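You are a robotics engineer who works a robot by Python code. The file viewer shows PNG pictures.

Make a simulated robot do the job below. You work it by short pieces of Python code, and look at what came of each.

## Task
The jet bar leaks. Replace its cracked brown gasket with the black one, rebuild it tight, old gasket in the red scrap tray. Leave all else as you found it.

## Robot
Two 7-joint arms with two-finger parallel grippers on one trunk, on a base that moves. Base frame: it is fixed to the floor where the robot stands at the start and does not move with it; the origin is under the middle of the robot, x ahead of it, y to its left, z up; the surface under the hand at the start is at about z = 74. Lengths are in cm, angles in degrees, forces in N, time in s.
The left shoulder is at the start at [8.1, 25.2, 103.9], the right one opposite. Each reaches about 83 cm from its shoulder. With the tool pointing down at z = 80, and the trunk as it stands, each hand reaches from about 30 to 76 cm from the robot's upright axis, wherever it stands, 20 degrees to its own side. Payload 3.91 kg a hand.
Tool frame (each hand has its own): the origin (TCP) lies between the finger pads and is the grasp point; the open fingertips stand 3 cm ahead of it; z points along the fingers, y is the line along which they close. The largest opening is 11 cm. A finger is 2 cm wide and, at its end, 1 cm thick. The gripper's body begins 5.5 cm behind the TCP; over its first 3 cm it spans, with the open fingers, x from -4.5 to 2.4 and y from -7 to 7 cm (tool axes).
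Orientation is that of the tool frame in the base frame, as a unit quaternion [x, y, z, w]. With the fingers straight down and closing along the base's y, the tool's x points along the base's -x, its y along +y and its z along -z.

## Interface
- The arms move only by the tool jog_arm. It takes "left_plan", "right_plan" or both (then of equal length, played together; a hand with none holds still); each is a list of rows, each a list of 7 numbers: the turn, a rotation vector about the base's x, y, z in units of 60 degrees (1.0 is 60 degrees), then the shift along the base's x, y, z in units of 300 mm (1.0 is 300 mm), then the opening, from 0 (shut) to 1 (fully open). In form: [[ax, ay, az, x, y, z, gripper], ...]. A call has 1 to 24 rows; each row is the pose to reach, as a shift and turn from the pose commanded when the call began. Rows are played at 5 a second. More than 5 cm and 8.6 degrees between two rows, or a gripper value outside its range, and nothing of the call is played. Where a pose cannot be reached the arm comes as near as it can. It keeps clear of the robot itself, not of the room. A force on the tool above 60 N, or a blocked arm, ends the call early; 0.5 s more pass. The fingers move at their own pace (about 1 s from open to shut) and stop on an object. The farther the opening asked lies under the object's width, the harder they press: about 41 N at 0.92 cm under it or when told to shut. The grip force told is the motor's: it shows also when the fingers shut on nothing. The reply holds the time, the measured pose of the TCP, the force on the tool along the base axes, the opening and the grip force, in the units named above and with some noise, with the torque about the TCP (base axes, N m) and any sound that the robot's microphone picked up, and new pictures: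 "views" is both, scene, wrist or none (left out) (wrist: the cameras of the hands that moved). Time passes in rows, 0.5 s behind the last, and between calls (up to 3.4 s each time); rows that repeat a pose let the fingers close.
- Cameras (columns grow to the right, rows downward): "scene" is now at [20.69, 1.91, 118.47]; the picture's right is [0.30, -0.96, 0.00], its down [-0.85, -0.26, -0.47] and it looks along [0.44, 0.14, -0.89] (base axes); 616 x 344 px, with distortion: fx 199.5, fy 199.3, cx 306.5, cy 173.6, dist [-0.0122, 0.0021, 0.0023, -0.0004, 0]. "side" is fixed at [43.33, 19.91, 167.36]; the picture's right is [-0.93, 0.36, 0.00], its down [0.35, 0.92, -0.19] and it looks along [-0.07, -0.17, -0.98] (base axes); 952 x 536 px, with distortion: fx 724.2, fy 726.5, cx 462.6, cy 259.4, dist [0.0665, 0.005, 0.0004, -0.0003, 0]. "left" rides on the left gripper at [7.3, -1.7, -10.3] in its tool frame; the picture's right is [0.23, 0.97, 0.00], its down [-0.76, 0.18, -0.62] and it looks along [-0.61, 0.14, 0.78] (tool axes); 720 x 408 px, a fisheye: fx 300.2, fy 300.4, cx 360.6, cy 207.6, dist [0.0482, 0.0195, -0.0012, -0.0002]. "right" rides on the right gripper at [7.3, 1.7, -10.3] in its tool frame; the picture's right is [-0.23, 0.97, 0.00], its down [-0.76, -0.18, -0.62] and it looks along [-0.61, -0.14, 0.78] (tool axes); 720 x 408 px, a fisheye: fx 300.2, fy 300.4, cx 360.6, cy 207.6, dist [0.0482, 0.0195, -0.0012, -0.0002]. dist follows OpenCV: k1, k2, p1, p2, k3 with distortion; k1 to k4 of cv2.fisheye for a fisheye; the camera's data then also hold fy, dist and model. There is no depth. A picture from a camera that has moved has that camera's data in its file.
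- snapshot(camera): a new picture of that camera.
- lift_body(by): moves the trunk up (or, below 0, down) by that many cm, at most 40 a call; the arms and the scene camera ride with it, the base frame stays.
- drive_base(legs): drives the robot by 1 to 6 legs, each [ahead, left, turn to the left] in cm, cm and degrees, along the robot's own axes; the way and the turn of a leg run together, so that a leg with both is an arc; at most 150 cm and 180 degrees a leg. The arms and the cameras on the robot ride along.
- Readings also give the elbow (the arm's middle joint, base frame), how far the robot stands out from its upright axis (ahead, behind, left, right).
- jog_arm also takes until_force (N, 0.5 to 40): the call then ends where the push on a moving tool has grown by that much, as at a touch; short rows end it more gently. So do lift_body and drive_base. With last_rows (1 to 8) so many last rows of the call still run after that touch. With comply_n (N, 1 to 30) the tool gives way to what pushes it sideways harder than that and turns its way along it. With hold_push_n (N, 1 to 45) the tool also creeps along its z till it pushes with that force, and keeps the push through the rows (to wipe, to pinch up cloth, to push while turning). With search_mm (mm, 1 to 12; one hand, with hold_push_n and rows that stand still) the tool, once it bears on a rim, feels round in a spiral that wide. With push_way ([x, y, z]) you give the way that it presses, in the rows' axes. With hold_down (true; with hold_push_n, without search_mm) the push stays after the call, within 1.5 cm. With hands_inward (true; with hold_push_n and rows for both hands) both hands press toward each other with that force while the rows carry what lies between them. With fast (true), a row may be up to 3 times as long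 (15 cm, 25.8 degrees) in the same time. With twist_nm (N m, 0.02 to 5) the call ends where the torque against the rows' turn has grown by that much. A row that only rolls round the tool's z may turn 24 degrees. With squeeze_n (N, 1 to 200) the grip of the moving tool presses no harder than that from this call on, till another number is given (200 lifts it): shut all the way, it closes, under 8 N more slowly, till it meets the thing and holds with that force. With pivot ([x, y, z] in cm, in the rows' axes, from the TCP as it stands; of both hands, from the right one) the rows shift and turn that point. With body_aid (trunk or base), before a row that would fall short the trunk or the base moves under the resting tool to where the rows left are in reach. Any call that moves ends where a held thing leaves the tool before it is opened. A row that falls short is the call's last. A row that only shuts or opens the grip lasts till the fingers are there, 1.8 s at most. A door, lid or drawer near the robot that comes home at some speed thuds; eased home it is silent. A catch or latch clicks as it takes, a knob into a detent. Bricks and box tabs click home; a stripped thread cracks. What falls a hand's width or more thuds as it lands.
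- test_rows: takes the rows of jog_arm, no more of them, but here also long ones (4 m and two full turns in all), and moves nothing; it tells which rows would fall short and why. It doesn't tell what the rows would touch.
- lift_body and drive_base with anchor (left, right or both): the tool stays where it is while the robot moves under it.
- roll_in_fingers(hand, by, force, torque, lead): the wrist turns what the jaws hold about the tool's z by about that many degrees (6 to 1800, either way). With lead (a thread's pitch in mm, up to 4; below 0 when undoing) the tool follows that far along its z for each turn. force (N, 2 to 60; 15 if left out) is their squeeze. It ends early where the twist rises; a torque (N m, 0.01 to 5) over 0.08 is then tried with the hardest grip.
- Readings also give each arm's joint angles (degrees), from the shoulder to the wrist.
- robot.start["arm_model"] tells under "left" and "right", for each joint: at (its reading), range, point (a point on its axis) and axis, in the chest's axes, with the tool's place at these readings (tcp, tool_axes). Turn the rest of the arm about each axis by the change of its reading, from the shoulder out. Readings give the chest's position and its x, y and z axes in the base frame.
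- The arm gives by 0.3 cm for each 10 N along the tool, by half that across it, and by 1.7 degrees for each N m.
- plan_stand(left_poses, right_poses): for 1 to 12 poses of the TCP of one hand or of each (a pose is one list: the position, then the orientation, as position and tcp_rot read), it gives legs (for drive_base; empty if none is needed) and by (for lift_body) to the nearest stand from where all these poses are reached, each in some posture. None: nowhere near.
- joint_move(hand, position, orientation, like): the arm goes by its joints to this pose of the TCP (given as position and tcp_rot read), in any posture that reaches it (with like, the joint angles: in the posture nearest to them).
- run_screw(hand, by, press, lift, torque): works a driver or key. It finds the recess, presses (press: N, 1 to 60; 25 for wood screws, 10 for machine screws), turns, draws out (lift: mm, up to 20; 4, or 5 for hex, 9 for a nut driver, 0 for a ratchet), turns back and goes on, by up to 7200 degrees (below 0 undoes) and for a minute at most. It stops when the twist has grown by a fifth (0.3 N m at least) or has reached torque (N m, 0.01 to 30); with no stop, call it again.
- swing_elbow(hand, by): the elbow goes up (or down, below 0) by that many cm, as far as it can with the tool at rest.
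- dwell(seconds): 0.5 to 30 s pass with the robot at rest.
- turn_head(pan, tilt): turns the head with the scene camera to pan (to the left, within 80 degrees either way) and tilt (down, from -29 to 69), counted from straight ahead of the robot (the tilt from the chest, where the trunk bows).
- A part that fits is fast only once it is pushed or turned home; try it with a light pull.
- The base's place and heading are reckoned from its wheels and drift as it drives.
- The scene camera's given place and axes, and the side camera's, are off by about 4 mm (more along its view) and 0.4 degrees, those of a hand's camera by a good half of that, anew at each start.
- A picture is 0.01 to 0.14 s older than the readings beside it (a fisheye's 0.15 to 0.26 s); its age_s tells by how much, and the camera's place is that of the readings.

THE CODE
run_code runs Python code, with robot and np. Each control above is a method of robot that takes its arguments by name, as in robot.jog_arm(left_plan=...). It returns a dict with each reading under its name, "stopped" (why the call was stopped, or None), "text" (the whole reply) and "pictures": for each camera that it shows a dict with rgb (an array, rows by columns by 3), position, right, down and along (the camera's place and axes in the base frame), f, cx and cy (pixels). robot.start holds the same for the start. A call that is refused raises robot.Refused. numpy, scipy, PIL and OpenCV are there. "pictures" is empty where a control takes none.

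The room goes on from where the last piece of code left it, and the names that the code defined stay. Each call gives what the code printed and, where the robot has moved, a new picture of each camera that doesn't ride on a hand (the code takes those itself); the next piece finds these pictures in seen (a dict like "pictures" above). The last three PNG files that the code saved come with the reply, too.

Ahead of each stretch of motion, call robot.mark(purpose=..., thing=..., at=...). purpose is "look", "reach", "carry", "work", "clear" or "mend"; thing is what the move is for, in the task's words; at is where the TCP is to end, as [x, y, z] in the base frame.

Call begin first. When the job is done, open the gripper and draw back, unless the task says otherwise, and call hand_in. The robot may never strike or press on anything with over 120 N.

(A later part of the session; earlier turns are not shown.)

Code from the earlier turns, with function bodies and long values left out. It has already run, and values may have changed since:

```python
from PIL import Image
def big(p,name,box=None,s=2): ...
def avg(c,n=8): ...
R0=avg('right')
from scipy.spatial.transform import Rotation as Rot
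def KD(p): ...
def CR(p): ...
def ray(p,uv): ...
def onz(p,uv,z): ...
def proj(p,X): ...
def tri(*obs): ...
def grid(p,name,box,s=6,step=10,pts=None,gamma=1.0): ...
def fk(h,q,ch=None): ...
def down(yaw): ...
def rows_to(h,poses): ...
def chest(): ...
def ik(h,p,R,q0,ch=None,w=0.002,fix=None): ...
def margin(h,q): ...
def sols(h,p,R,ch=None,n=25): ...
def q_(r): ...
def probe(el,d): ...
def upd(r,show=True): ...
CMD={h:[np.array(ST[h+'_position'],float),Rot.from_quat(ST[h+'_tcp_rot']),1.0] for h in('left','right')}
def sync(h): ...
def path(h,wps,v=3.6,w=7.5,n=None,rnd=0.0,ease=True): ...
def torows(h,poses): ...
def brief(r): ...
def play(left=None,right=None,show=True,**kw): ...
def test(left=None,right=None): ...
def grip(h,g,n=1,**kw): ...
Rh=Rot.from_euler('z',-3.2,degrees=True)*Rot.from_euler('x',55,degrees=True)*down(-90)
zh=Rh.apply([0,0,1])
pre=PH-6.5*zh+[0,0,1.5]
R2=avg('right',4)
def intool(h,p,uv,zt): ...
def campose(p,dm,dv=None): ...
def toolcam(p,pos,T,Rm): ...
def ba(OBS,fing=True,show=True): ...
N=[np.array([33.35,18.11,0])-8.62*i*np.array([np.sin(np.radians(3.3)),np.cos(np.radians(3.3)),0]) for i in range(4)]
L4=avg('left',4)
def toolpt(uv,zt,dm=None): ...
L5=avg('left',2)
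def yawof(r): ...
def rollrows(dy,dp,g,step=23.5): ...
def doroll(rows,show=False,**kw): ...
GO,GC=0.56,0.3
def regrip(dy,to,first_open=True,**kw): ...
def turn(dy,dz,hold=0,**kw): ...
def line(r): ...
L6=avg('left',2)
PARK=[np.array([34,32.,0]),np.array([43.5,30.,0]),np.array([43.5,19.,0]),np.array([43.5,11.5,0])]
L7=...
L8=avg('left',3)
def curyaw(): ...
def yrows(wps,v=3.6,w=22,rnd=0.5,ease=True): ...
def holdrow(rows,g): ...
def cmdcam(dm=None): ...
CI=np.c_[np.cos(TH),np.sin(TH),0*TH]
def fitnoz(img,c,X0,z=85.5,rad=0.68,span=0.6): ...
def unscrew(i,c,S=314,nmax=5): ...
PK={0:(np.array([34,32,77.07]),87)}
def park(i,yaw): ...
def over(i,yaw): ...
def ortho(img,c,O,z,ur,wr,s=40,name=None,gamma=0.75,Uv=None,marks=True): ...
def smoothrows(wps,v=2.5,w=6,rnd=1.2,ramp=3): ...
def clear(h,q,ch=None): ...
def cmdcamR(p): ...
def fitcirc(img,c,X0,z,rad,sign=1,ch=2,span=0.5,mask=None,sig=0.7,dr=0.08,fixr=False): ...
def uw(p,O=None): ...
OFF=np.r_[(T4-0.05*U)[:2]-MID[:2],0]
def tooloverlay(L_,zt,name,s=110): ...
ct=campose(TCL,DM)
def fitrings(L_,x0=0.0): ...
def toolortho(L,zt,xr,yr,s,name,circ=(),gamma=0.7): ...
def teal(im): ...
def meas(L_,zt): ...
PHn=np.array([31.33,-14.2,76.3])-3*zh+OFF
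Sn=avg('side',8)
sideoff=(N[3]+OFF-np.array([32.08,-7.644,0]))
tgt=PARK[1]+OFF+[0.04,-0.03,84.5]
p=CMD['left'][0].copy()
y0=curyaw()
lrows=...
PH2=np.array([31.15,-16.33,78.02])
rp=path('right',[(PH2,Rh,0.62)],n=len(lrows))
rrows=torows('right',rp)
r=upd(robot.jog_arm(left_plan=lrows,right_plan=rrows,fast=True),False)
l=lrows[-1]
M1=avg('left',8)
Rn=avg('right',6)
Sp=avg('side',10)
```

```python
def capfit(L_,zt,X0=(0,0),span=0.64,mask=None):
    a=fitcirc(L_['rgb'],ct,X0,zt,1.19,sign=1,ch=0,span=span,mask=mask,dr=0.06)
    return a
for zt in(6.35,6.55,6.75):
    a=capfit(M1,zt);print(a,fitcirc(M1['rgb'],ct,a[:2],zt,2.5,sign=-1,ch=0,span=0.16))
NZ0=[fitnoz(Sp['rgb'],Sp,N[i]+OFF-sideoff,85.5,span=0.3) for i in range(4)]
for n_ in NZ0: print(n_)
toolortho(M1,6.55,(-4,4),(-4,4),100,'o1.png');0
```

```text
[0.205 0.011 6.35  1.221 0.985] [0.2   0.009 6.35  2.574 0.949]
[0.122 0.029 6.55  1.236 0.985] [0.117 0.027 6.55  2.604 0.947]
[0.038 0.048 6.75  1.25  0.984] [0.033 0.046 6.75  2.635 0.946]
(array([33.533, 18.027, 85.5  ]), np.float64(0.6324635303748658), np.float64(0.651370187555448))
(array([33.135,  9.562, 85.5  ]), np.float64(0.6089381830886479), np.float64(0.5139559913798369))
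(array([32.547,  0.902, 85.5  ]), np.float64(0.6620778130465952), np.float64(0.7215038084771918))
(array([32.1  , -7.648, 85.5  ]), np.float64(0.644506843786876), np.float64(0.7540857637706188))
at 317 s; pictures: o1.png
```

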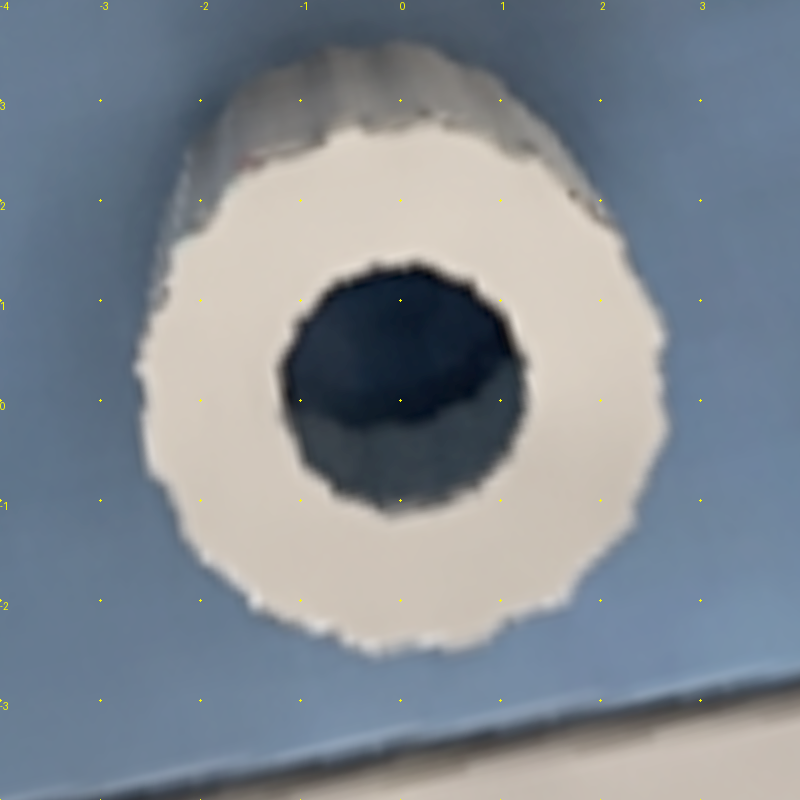

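```python
def both(lrows,rrows,**kw):
    r=upd(robot.jog_arm(left_plan=lrows,right_plan=rrows,**kw),False)
    for h,l in(('left',lrows[-1]),('right',rrows[-1])):
        if r['stopped']: sync(h);CMD[h][2]=l[6]
        else: CMD[h]=[CMD[h][0]+np.array(l[3:6])*30,Rot.from_rotvec(np.radians(np.array(l[:3])*60))*CMD[h][1],l[6]]
    return r
g=np.array([43.56,30.19,77.6])
lrows=yrows([([g[0],g[1],82],None,0.64),(g,None,0.58)],v=2.2);lrows+=[holdrow(lrows,GC)]
rrows=[[0,0,0,0,0,0,float(x)] for x in np.r_[np.linspace(0.6,0.52,len(lrows)-1),0.3]]
r=both(lrows,rrows,squeeze_n=200);brief(r)
M2=avg('left',8);Sq=avg('side',10)
NZ=[fitnoz(Sq['rgb'],Sq,NZ0[i][0],85.5,span=0.3) for i in range(4)]
for a,b in zip(NZ,NZ0): print(a,a[0]-b[0])
for zt in(-0.55,-0.35,-0.15):
    a=capfit(M2,zt);print(a)
toolortho(M2,-0.35,(-4,4),(-4,4),100,'o1.png');big(M2,'M1.png',s=2)
```

```text
t=318.6 stopped=None
left p=[43.64, 30.1, 77.58] yaw=79.9 z=[0.007, -0.002, -1.0] F=[0.0, -0.9, 0.3] T=[-0.02, 0.0, 0.0] gap=5.09 grip=40.8 q=[126.9, 48.9, -106.7, 92.8, 91.1, -75.3, 123.6]
right p=[31.36, -16.47, 77.96] yaw=-93.3 z=[0.046, 0.819, -0.572] F=[2.5, 0.2, 0.1] T=[0.03, -0.04, -0.03] gap=5.42 grip=40.8 q=[99.9, 65.5, -88.9, 117.1, -59.8, 36.7, -62.9]
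left joints allow a turn about the tool's z of: [290.0, -40.0]
right joints allow a turn about the tool's z of: [280.0, -110.0]
(array([33.521, 18.027, 85.5  ]), np.float64(0.6388175244826864), np.float64(0.6357655869747146)) [-0.013 -0.     0.   ]
(array([33.06 ,  9.529, 85.5  ]), np.float64(0.6370916561983837), np.float64(0.5825591475074873)) [-0.076 -0.033  0.   ]
(array([32.534,  0.903, 85.5  ]), np.float64(0.6636385857043237), np.float64(0.7328239947928263)) [-0.013  0.002  0.   ]
(array([32.094, -7.646, 85.5  ]), np.float64(0.6432609869977493), np.float64(0.7372797907208826)) [-0.006  0.002  0.   ]
[-0.096 -0.022 -0.55   1.232  0.983]
[-0.246  0.01  -0.35   1.258  0.982]
[-0.394  0.041 -0.15   1.283  0.981]
at 319 s; pictures: scene, side, o1.png, M1.png
```

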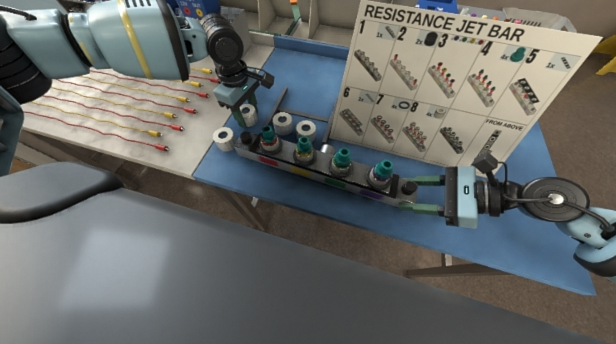

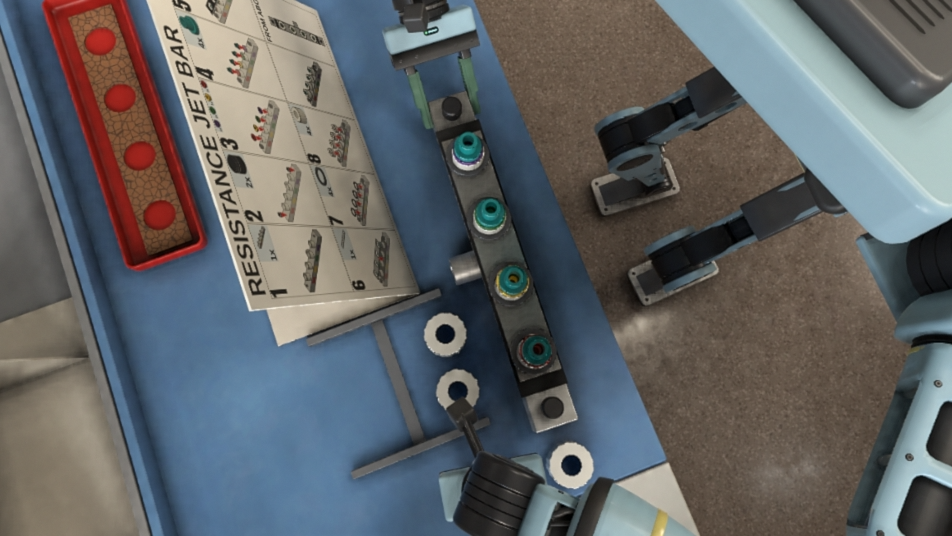

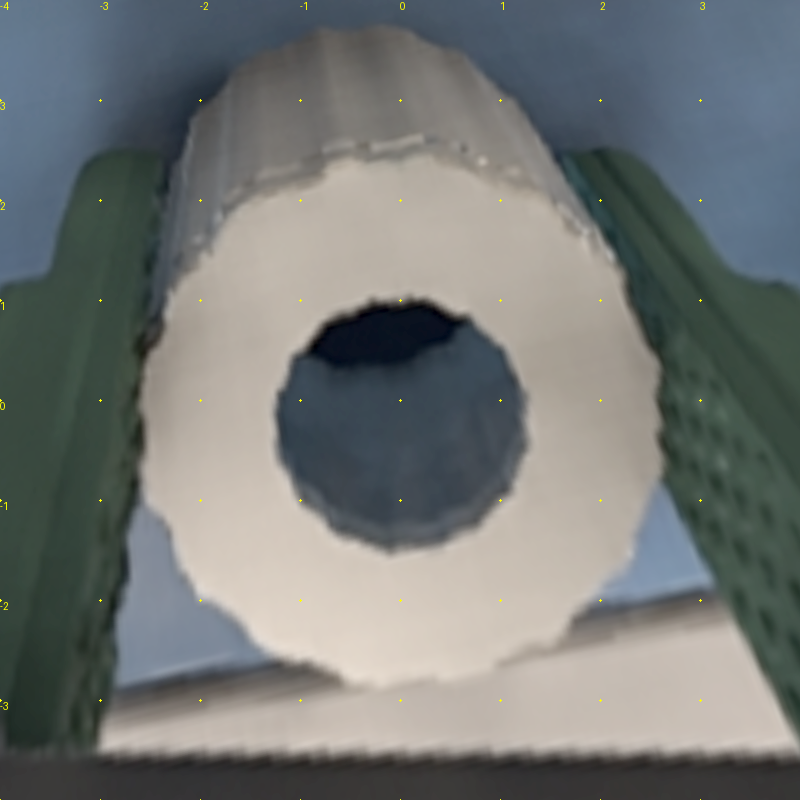

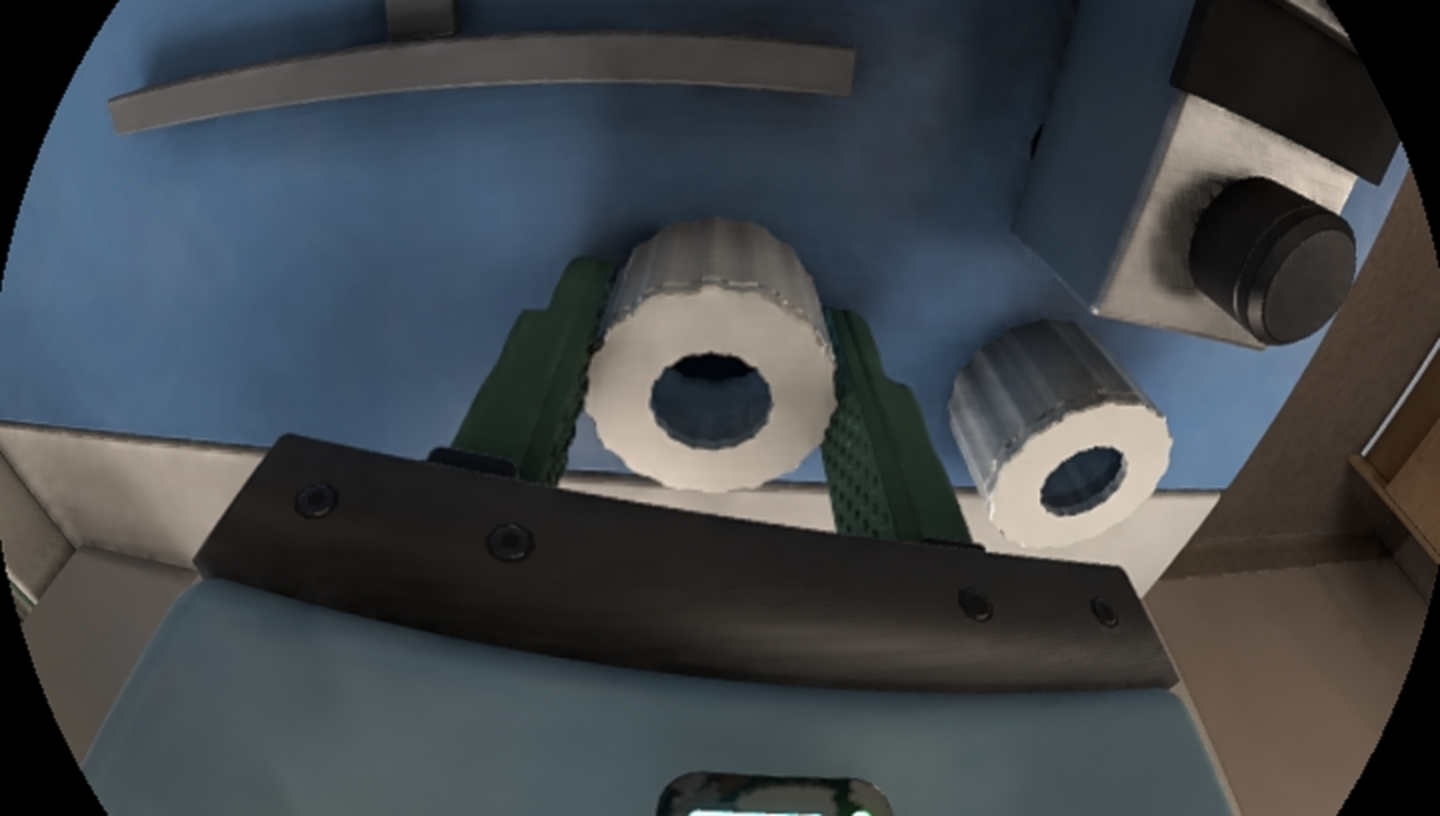

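```python
def capin(L_,R=1.23,z0=-0.5,X0=(0,0),span=0.64):
    a=capfit(L_,z0,X0,span);o=ct['position'];k=R/a[3]
    P_=o+(a[:3]-o)*k
    a=capfit(L_,P_[2],P_[:2],0.08);k=R/a[3];P_=o+(a[:3]-o)*k
    return np.r_[P_,a[4]]
for nm,L_,z0 in(('L4',L4,-0.6),('L5',L5,-0.6),('L6',L6,-0.5),('L7',L7,-0.8),('L8',L8,-0.8),('M2',M2,-0.5),('M1',M1,6.4)):
    print(nm,capin(L_,z0=z0),np.round(L_['position'],2))
Image.fromarray(np.vstack([np.hstack([x['rgb'][80:280,260:460] for x in (L4,L5,L6)]),np.hstack([x['rgb'][80:280,260:460] for x in (L7,L8,M2)])])).resize((1500,1000),Image.LANCZOS).save('m.png')
```

```text
L4 [-0.535  0.27   0.125  0.459] [31.9  25.37 93.66]
L5 [-0.553  0.271  0.154  0.459] [30.04 24.84 93.58]
L6 [-1.21   0.284  0.972  0.545] [32.79 10.6  94.84]
L7 [ 0.108 -0.024 -1.12   0.924] [35.11 24.83 89.25]
L8 [ 0.093 -0.022 -1.109  0.958] [35.19 24.58 87.41]
M2 [-0.08  -0.026 -0.572  0.983] [43.79 22.72 88.06]
M1 [0.152 0.022 6.475 0.985] [43.9  23.11 94.71]
at 319 s; pictures: m.png
```

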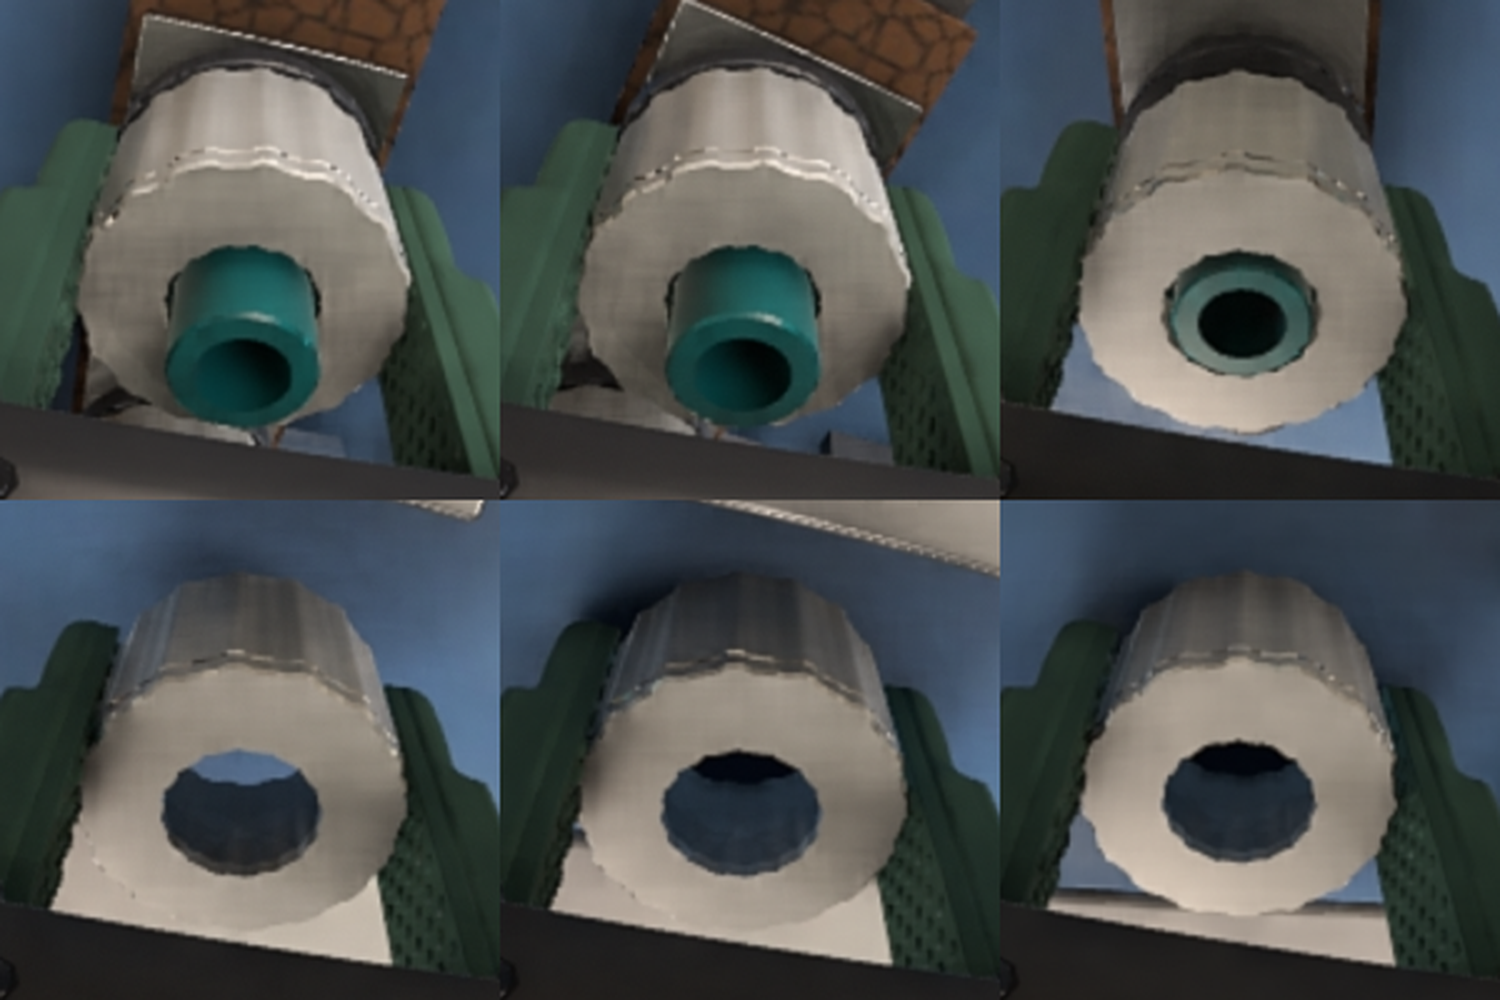

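```python
P2=np.array([32.90,9.86,0])
def xhat(y): return np.array([-np.cos(np.radians(y)),-np.sin(np.radians(y)),0])
def yhat(y): return np.array([-np.sin(np.radians(y)),np.cos(np.radians(y)),0])
t=P2+0.1*xhat(76);p=CMD['left'][0].copy()
robot.mark(purpose='carry',thing='cap nut 2, onto the yellow post',at=[float(t[0]),float(t[1]),84.7])
m=p*0.45+t*0.55
rows=smoothrows([([p[0],p[1],83.5],None,None),([m[0]+1,m[1],91.2],78,None),([t[0],t[1],91.0],76,None),([t[0],t[1],86.7],76,None)],v=3.0,rnd=0.7,ramp=3)
A=np.array(rows);print(len(rows));print(np.round(A[:,3:6]*30+p,1))
r=doroll(rows);line(r)
M3=avg('left',10);big(M3,'M1.png',box=(200,0,520,290),s=3);toolortho(M3,1.2,(-4,7),(-4,4),100,'o1.png');0
```

```text
15
[[43.6 30.2 78.3]
 [43.6 30.2 79.8]
 [43.5 30.1 82. ]
 [43.  29.  84.3]
 [42.1 26.7 85.9]
 [41.1 24.4 87.5]
 [40.1 22.1 89. ]
 [39.  19.8 90.5]
 [37.7 17.4 91.2]
 [36.1 14.9 91.1]
 [34.5 12.4 91.1]
 [33.2 10.3 90.5]
 [32.9  9.8 88.9]
 [32.9  9.8 87.4]
 [32.9  9.8 86.7]]
t 322.1 p [32.74, 9.73, 86.6] yaw 76 F [-0.4, 0.2, -1.2] T [-0.03, 0.01, -0.01] gap 5.07 q [136.6, 29.9, -101.4, 113.1, 98.3, -81.3, 157.6] RF [4.5, -0.1, 0.9] None []
at 322 s; pictures: scene, side, M1.png, o1.png
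```

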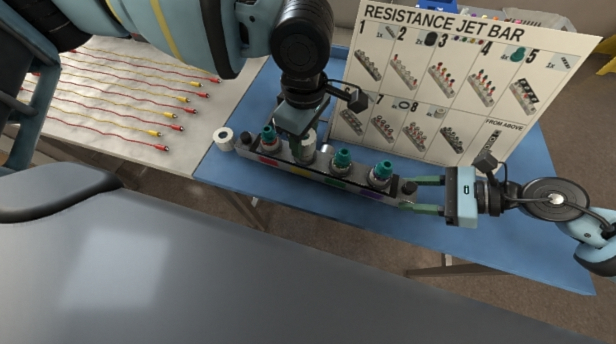

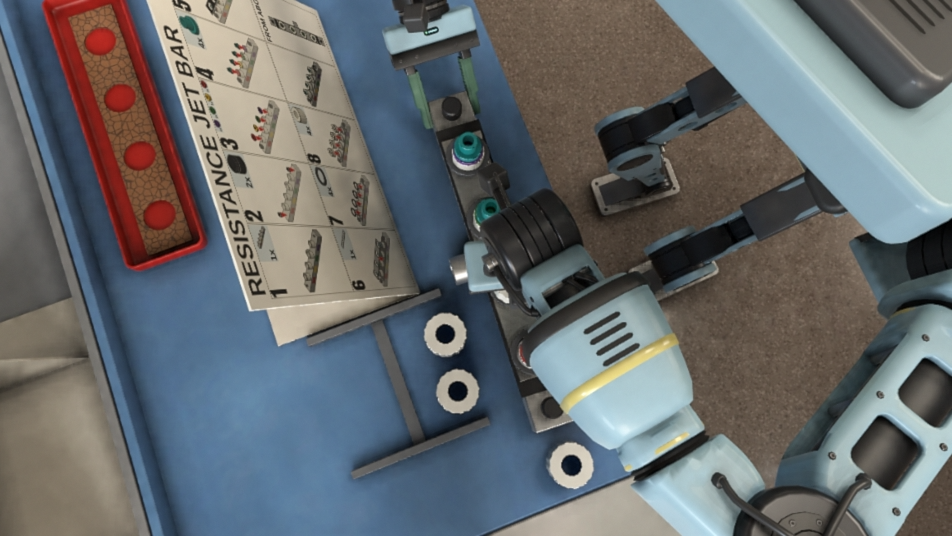

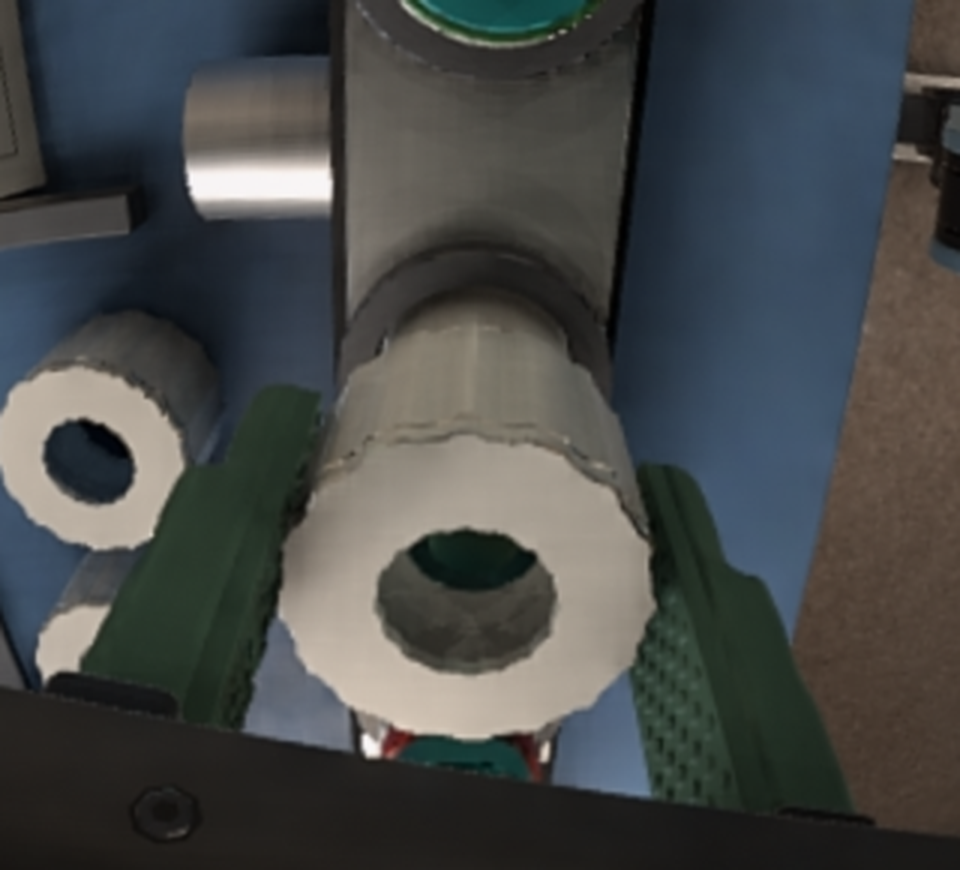

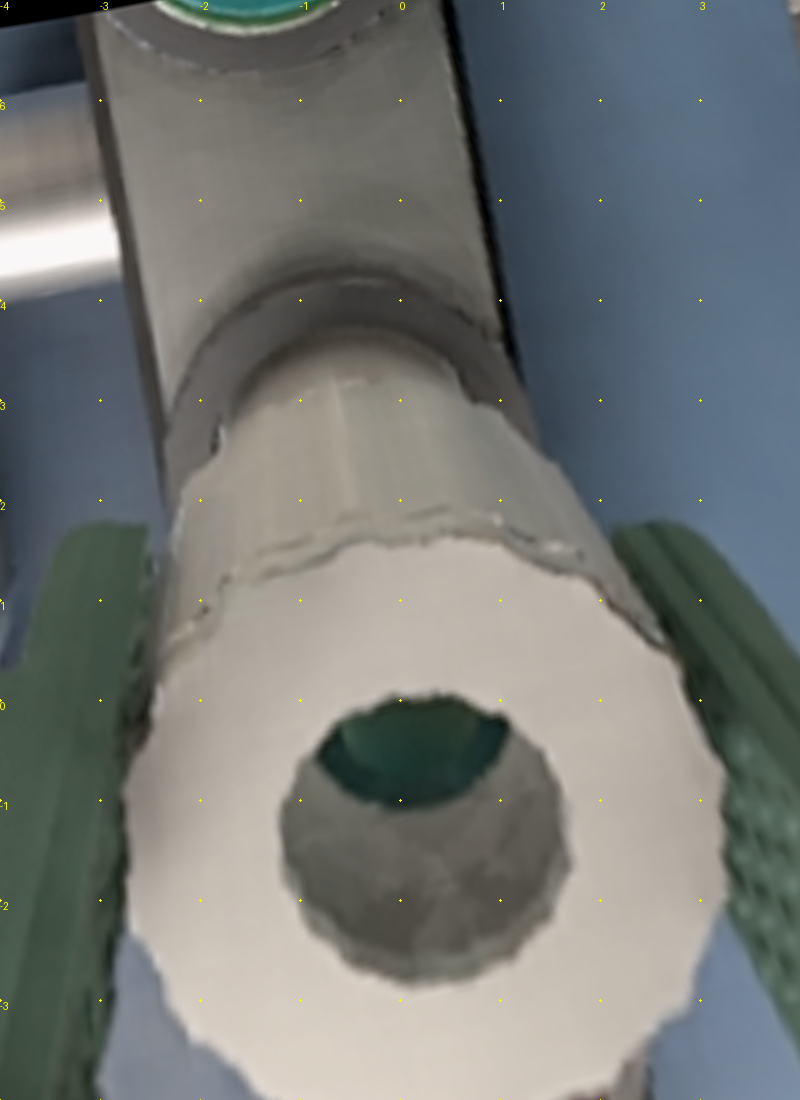

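```python
def postfit(L_,tz,show=None):
    out={}
    out['noz']=fitcirc(teal(L_['rgb']),ct,[0,0],tz-85.5,1.11,sign=-1,ch=0,span=0.32,mask=CI[:,0]<-0.62,fixr=True,dr=0.06)
    out['ring']=fitcirc(L_['rgb'],ct,[0,0],tz-80.05,2.72,sign=0,ch=0,span=0.32,mask=CI[:,0]>0.35,fixr=True)
    out['neck']=fitcirc(L_['rgb'],ct,[0,0],tz-80.05,2.0,sign=-1,ch=0,span=0.32,mask=CI[:,0]>0.6,fixr=True)
    for k,v in out.items(): print(k,v)
    if show:
        toolortho(L_,tz-80.05,(-2,10),(-5,4),90,'o1.png',circ=[(out['ring'][0],out['ring'][1],2.72,'red'),(out['neck'][0],out['neck'][1],2.0,'cyan')])
        toolortho(L_,tz-85.5,(-2.5,2.5),(-2.5,2.5),160,'o2.png',circ=[(out['noz'][0],out['noz'][1],1.11,'red')],gamma=0.5)
    return out
o=postfit(M3,86.6,True);print(capin(M3))
```

```text
noz [0.116 0.053 1.1   1.146 0.953]
ring [ 0.323 -0.057  6.55   2.723  0.423]
neck [-0.205  0.126  6.55   2.004  0.55 ]
[-0.1   -0.028 -0.541  0.967]
at 322 s; pictures: o1.png, o2.png
```

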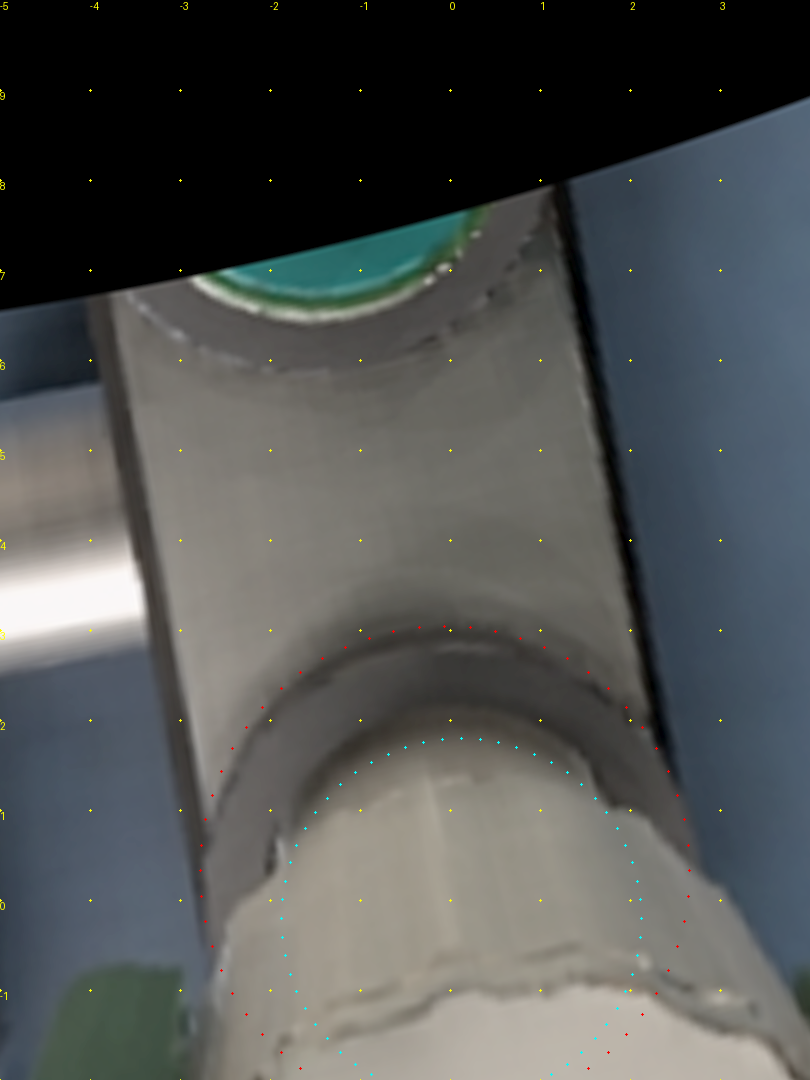

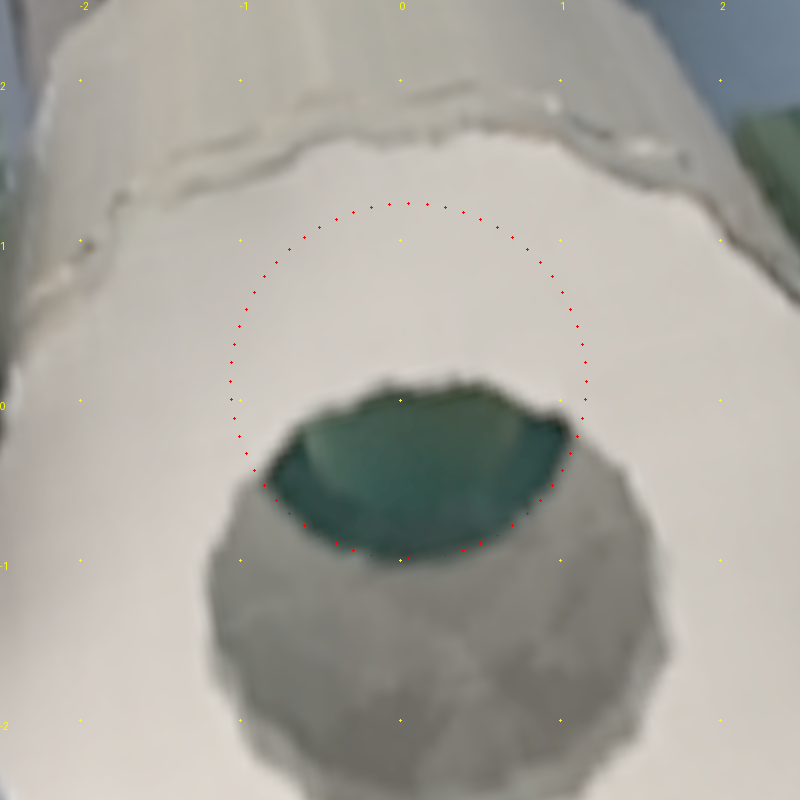

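```python
t=CMD['left'][0]+0.2*xhat(76)+0.05*yhat(76);print(t)
rows=yrows([([t[0],t[1],86.3],None,None),([t[0],t[1],84.1],None,None)],v=0.33,ease=False)
r=doroll(rows,until_force=3);line(r)
CMD['left'][0][:2]=t[:2];CMD['left'][1]=down(76)
M4=avg('left',8);big(M4,'M1.png',box=(200,0,520,290),s=3)
```

```text
[32.779  9.581 86.7  ]
t=324.3 stopped=stopped in row 9 (left hand): the force on the tool changed by as much as was asked; the commanded pose now lies on the row's line, as far along as the tool got
left p=[32.78, 9.67, 84.65] yaw=76.0 z=[0.005, 0.004, -1.0] F=[-0.3, -0.4, 0.1] T=[0.0, -0.09, 0.0] gap=5.06 grip=41.3 q=[134.6, 29.5, -102.4, 113.1, 95.7, -80.0, 158.4]
right p=[31.35, -16.47, 77.96] yaw=-93.3 z=[0.046, 0.819, -0.572] F=[0.8, 0.7, -0.4] T=[-0.19, -0.04, -0.18] gap=5.39 grip=41.0 q=[99.9, 65.4, -88.9, 117.0, -59.8, 36.7, -62.9]
left joints allow a turn about the tool's z of: [330.0, -10.0]
stopped in row 9 (left hand): the force on the tool changed by as much as was asked; the commanded pose now lies on the row's line, as far along as the tool got
t 324.3 p [32.78, 9.67, 84.65] yaw 76 F [-0.3, -0.4, 0.1] T [0.0, -0.09, 0.0] gap 5.06 q [134.6, 29.5, -102.4, 113.1, 95.7, -80.0, 158.4] RF [0.8, 0.7, -0.4] stopped in row 9 (left hand): the force on the tool changed by as much as was asked; the commanded pose now lies on the row's line, as far along as the tool got []
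at 324 s; pictures: scene, side, M1.png
```

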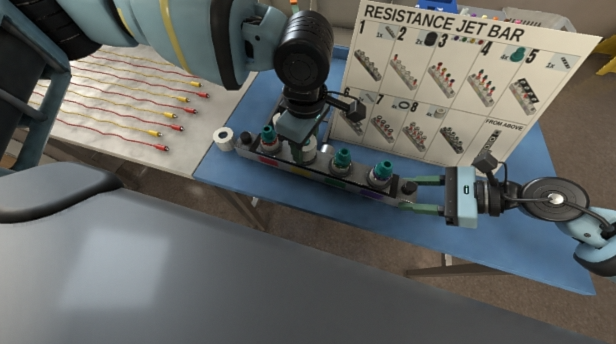

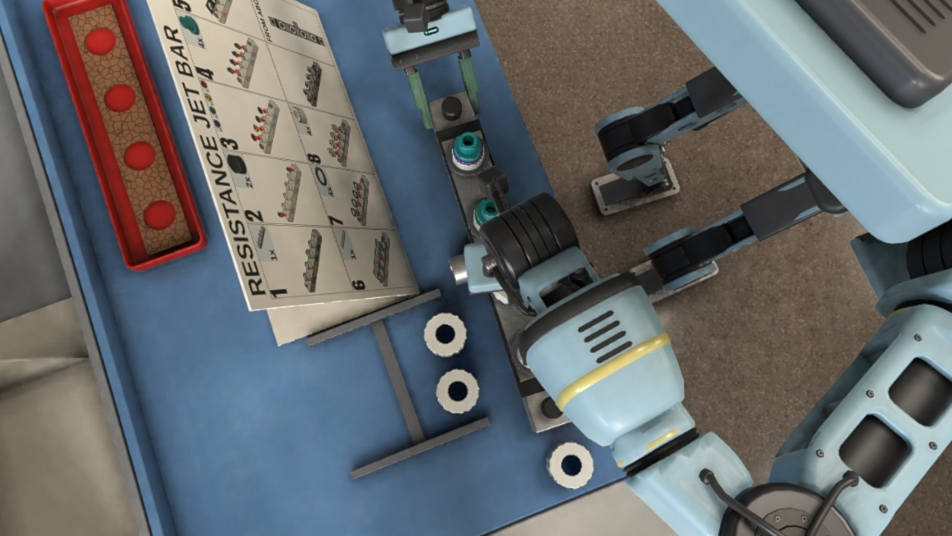

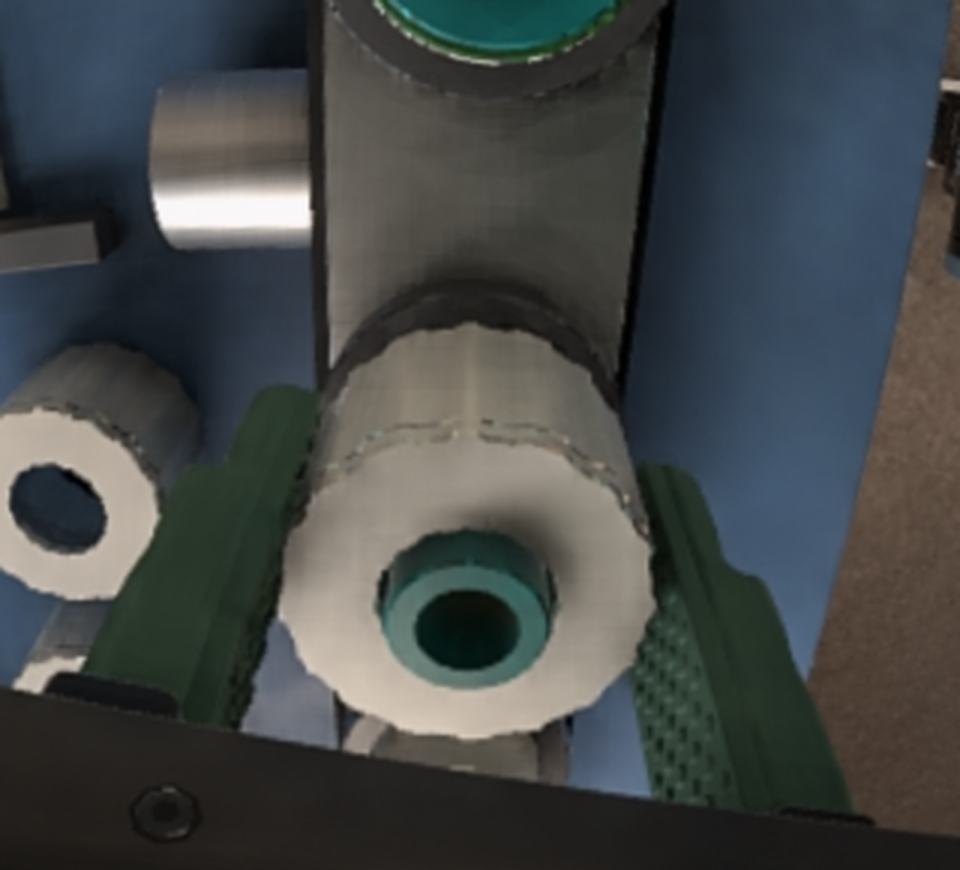

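```python
def strokerows(axis,e,dy,z1,g=GC,step=23.5,pre=0.0,hold=0):
    p0=CMD['left'][0];y0=curyaw()
    n=int(np.ceil(abs(dy)/step+0.6));w=np.ones(n)
    if n>=3: w[0]=0.7;w[-1]=0.7
    s=np.cumsum(w)/w.sum();rows=[]
    off0=p0-(axis+e*xhat(y0));off0[2]=0
    for k in s:
        q=axis+e*xhat(y0+dy*k)+off0*max(0,1-4*k);q[2]=(p0[2]-pre)+(z1-(p0[2]-pre))*k
        rows.append([0,0,float(dy*k/60)]+[float(x) for x in (q-p0)/30]+[g])
    return rows+[rows[-1]]*hold
AX=t-0.15*xhat(76);AX[2]=0;print(AX,CMD['left'][0])
robot.mark(purpose='work',thing='cap nut 2: screw it on',at=[float(AX[0]),float(AX[1]),83.55])
r=doroll(strokerows(AX,0.15,-314,84.65-0.05-0.26,pre=0.05,hold=1),twist_nm=0.4);line(r);print(r['text'])
M5=avg('left',6);big(M5,'M1.png',box=(200,0,520,290),s=3)
```

```text
[32.815  9.727  0.   ] [32.779  9.581 84.65 ]
t 327.5 p [33.06, 9.52, 84.35] yaw 122 F [1.1, 4.1, -0.1] T [0.0, 0.04, 0.06] gap 5.06 q [127.4, 30.1, -95.4, 112.6, 91.5, -85.8, -155.8] RF [0.2, -0.4, -0.4] None []
clock: 327.5
left_position: [33.06, 9.52, 84.35]
left_tcp_rot: [0.873, -0.487, -0.001, -0.003]
left_contact_force: [1.1, 4.1, -0.1]
left_torque: [0.0, 0.04, 0.06]
left_finger_gap: 5.06
left_grip_force: 40.8
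left_joint angles: [127.4, 30.1, -95.4, 112.6, 91.5, -85.8, -155.8]
left_elbow: [25.84, 39.58, 105.72]
right_position: [31.36, -16.47, 77.96]
right_tcp_rot: [0.645, 0.609, 0.336, -0.318]
right_contact_force: [0.2, -0.4, -0.4]
right_torque: [0.17, -0.02, 0.1]
right_finger_gap: 5.39
right_grip_force: 41.1
right_joint angles: [99.4, 65.2, -89.1, 116.6, -59.5, 36.6, -63.6]
right_elbow: [10.47, -53.98, 97.2]
left joints allow a turn about the tool's z of: [10.0, -330.0]
trunk travel left (down, up): [-29.8, 21.7]
robot x, y, heading: [-12.57, 0.74, -0.4]
stands out: [53.3, 31.5, 45.6, 60.9]
chest position: [-6.16, 0.39, 105.03]
chest axes: [[0.8333, -0.0032, -0.5527], [0.0037, 1.0, -0.0002], [0.5527, -0.0018, 0.8334]]
head pan, tilt: [17.2, 62.3]
at 328 s; pictures: scene, side, M1.png
```

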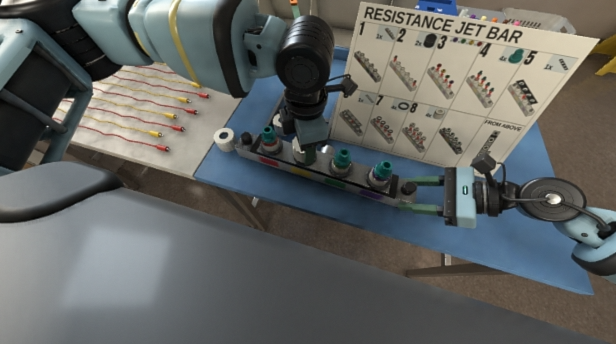

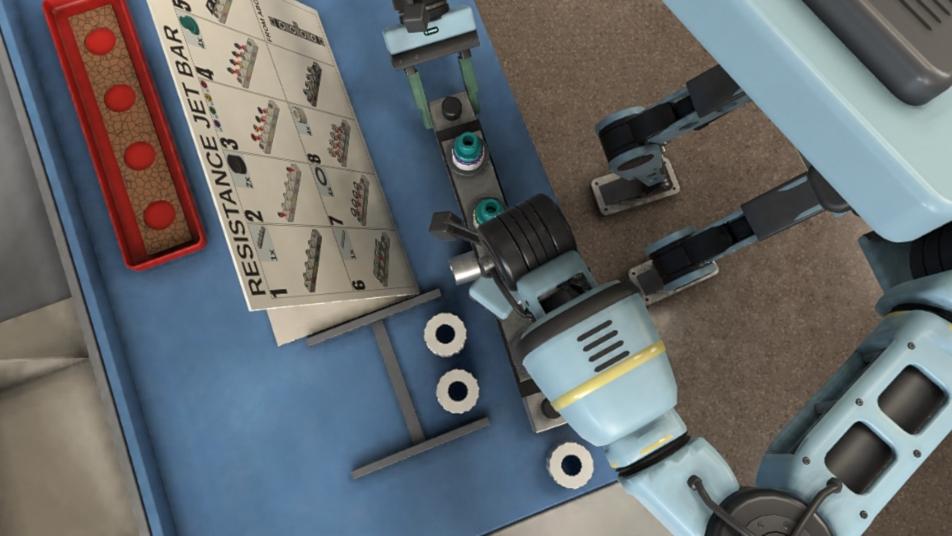

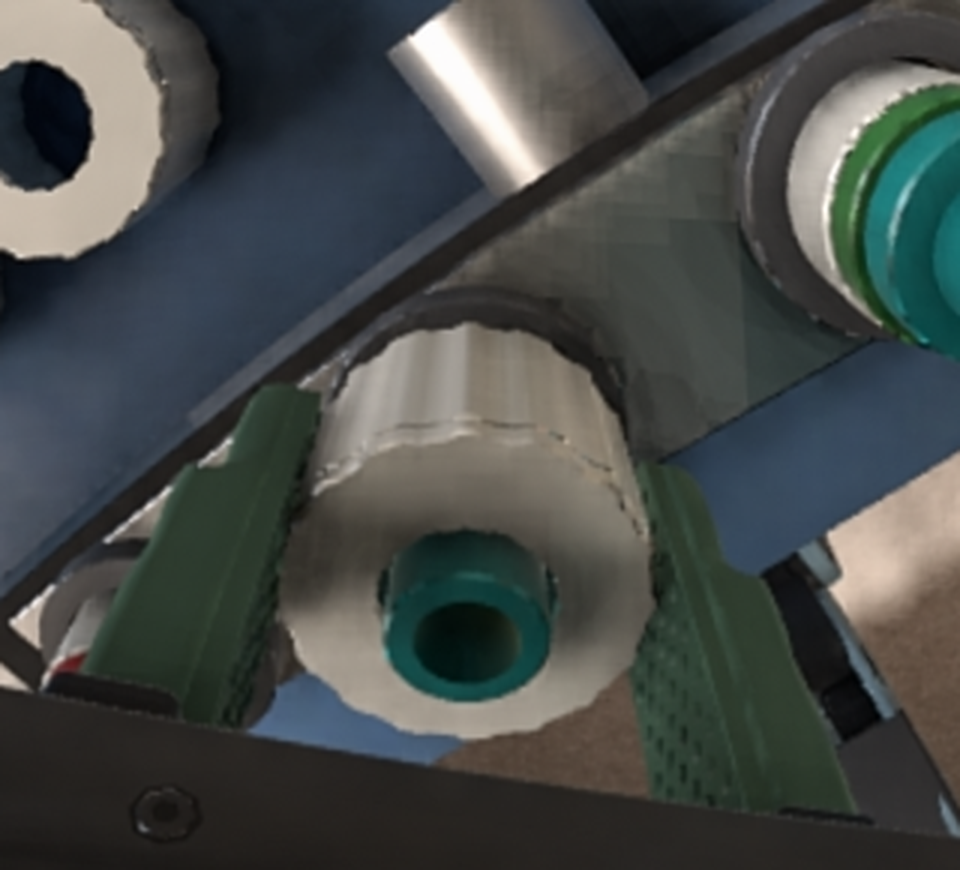

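```python
AX=np.array([32.85,9.78,0]);z=84.35
def rewind(axis,dy,z,**kw):
    p0=CMD['left'][0]
    rows=[[0,0,0,0,0,0,GO]]+strokerows(axis,0,dy,z,g=GO);rows.append(rows[-1][:6]+[GC]);return doroll(rows,**kw)
for k in range(2):
    r=rewind(AX,314,z);line(r)
    if r['stopped'] or not 4.9<r['left_finger_gap']<5.35: break
    z-=0.262
    r=doroll(strokerows(AX,0,-314,z),twist_nm=0.3);line(r)
    if r['stopped']: break
M5=avg('left',6);big(M5,'M1.png',box=(200,0,520,290),s=3)
```

```text
t 331.7 p [32.87, 9.8, 84.39] yaw 76 F [0.2, -0.2, -0.4] T [0.02, 0.02, 0.06] gap 5.07 q [134.6, 29.8, -102.0, 113.3, 95.7, -80.4, 158.1] RF [-0.3, 0.0, -0.4] None []
t 334.9 p [32.78, 9.76, 84.13] yaw 122 F [1.1, -2.6, 2.7] T [0.02, 0.03, 0.02] gap 5.1 q [127.6, 30.5, -96.0, 112.9, 91.6, -85.2, -155.9] RF [-0.7, 1.6, -0.9] None []
t 339.5 p [32.73, 9.73, 84.08] yaw 76 F [-0.8, 0.5, 0.5] T [0.07, -0.04, 0.01] gap 5.05 q [133.5, 29.8, -101.9, 113.3, 94.6, -80.3, 158.5] RF [0.1, 0.0, -0.3] None []
t 342.8 p [32.8, 9.72, 83.88] yaw 122 F [0.6, 0.6, 0.7] T [-0.18, -0.13, 0.01] gap 5.05 q [127.4, 30.3, -96.4, 112.8, 91.1, -84.9, -155.6] RF [-1.4, -0.3, 0.1] None []
at 343 s; pictures: scene, side, M1.png
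```

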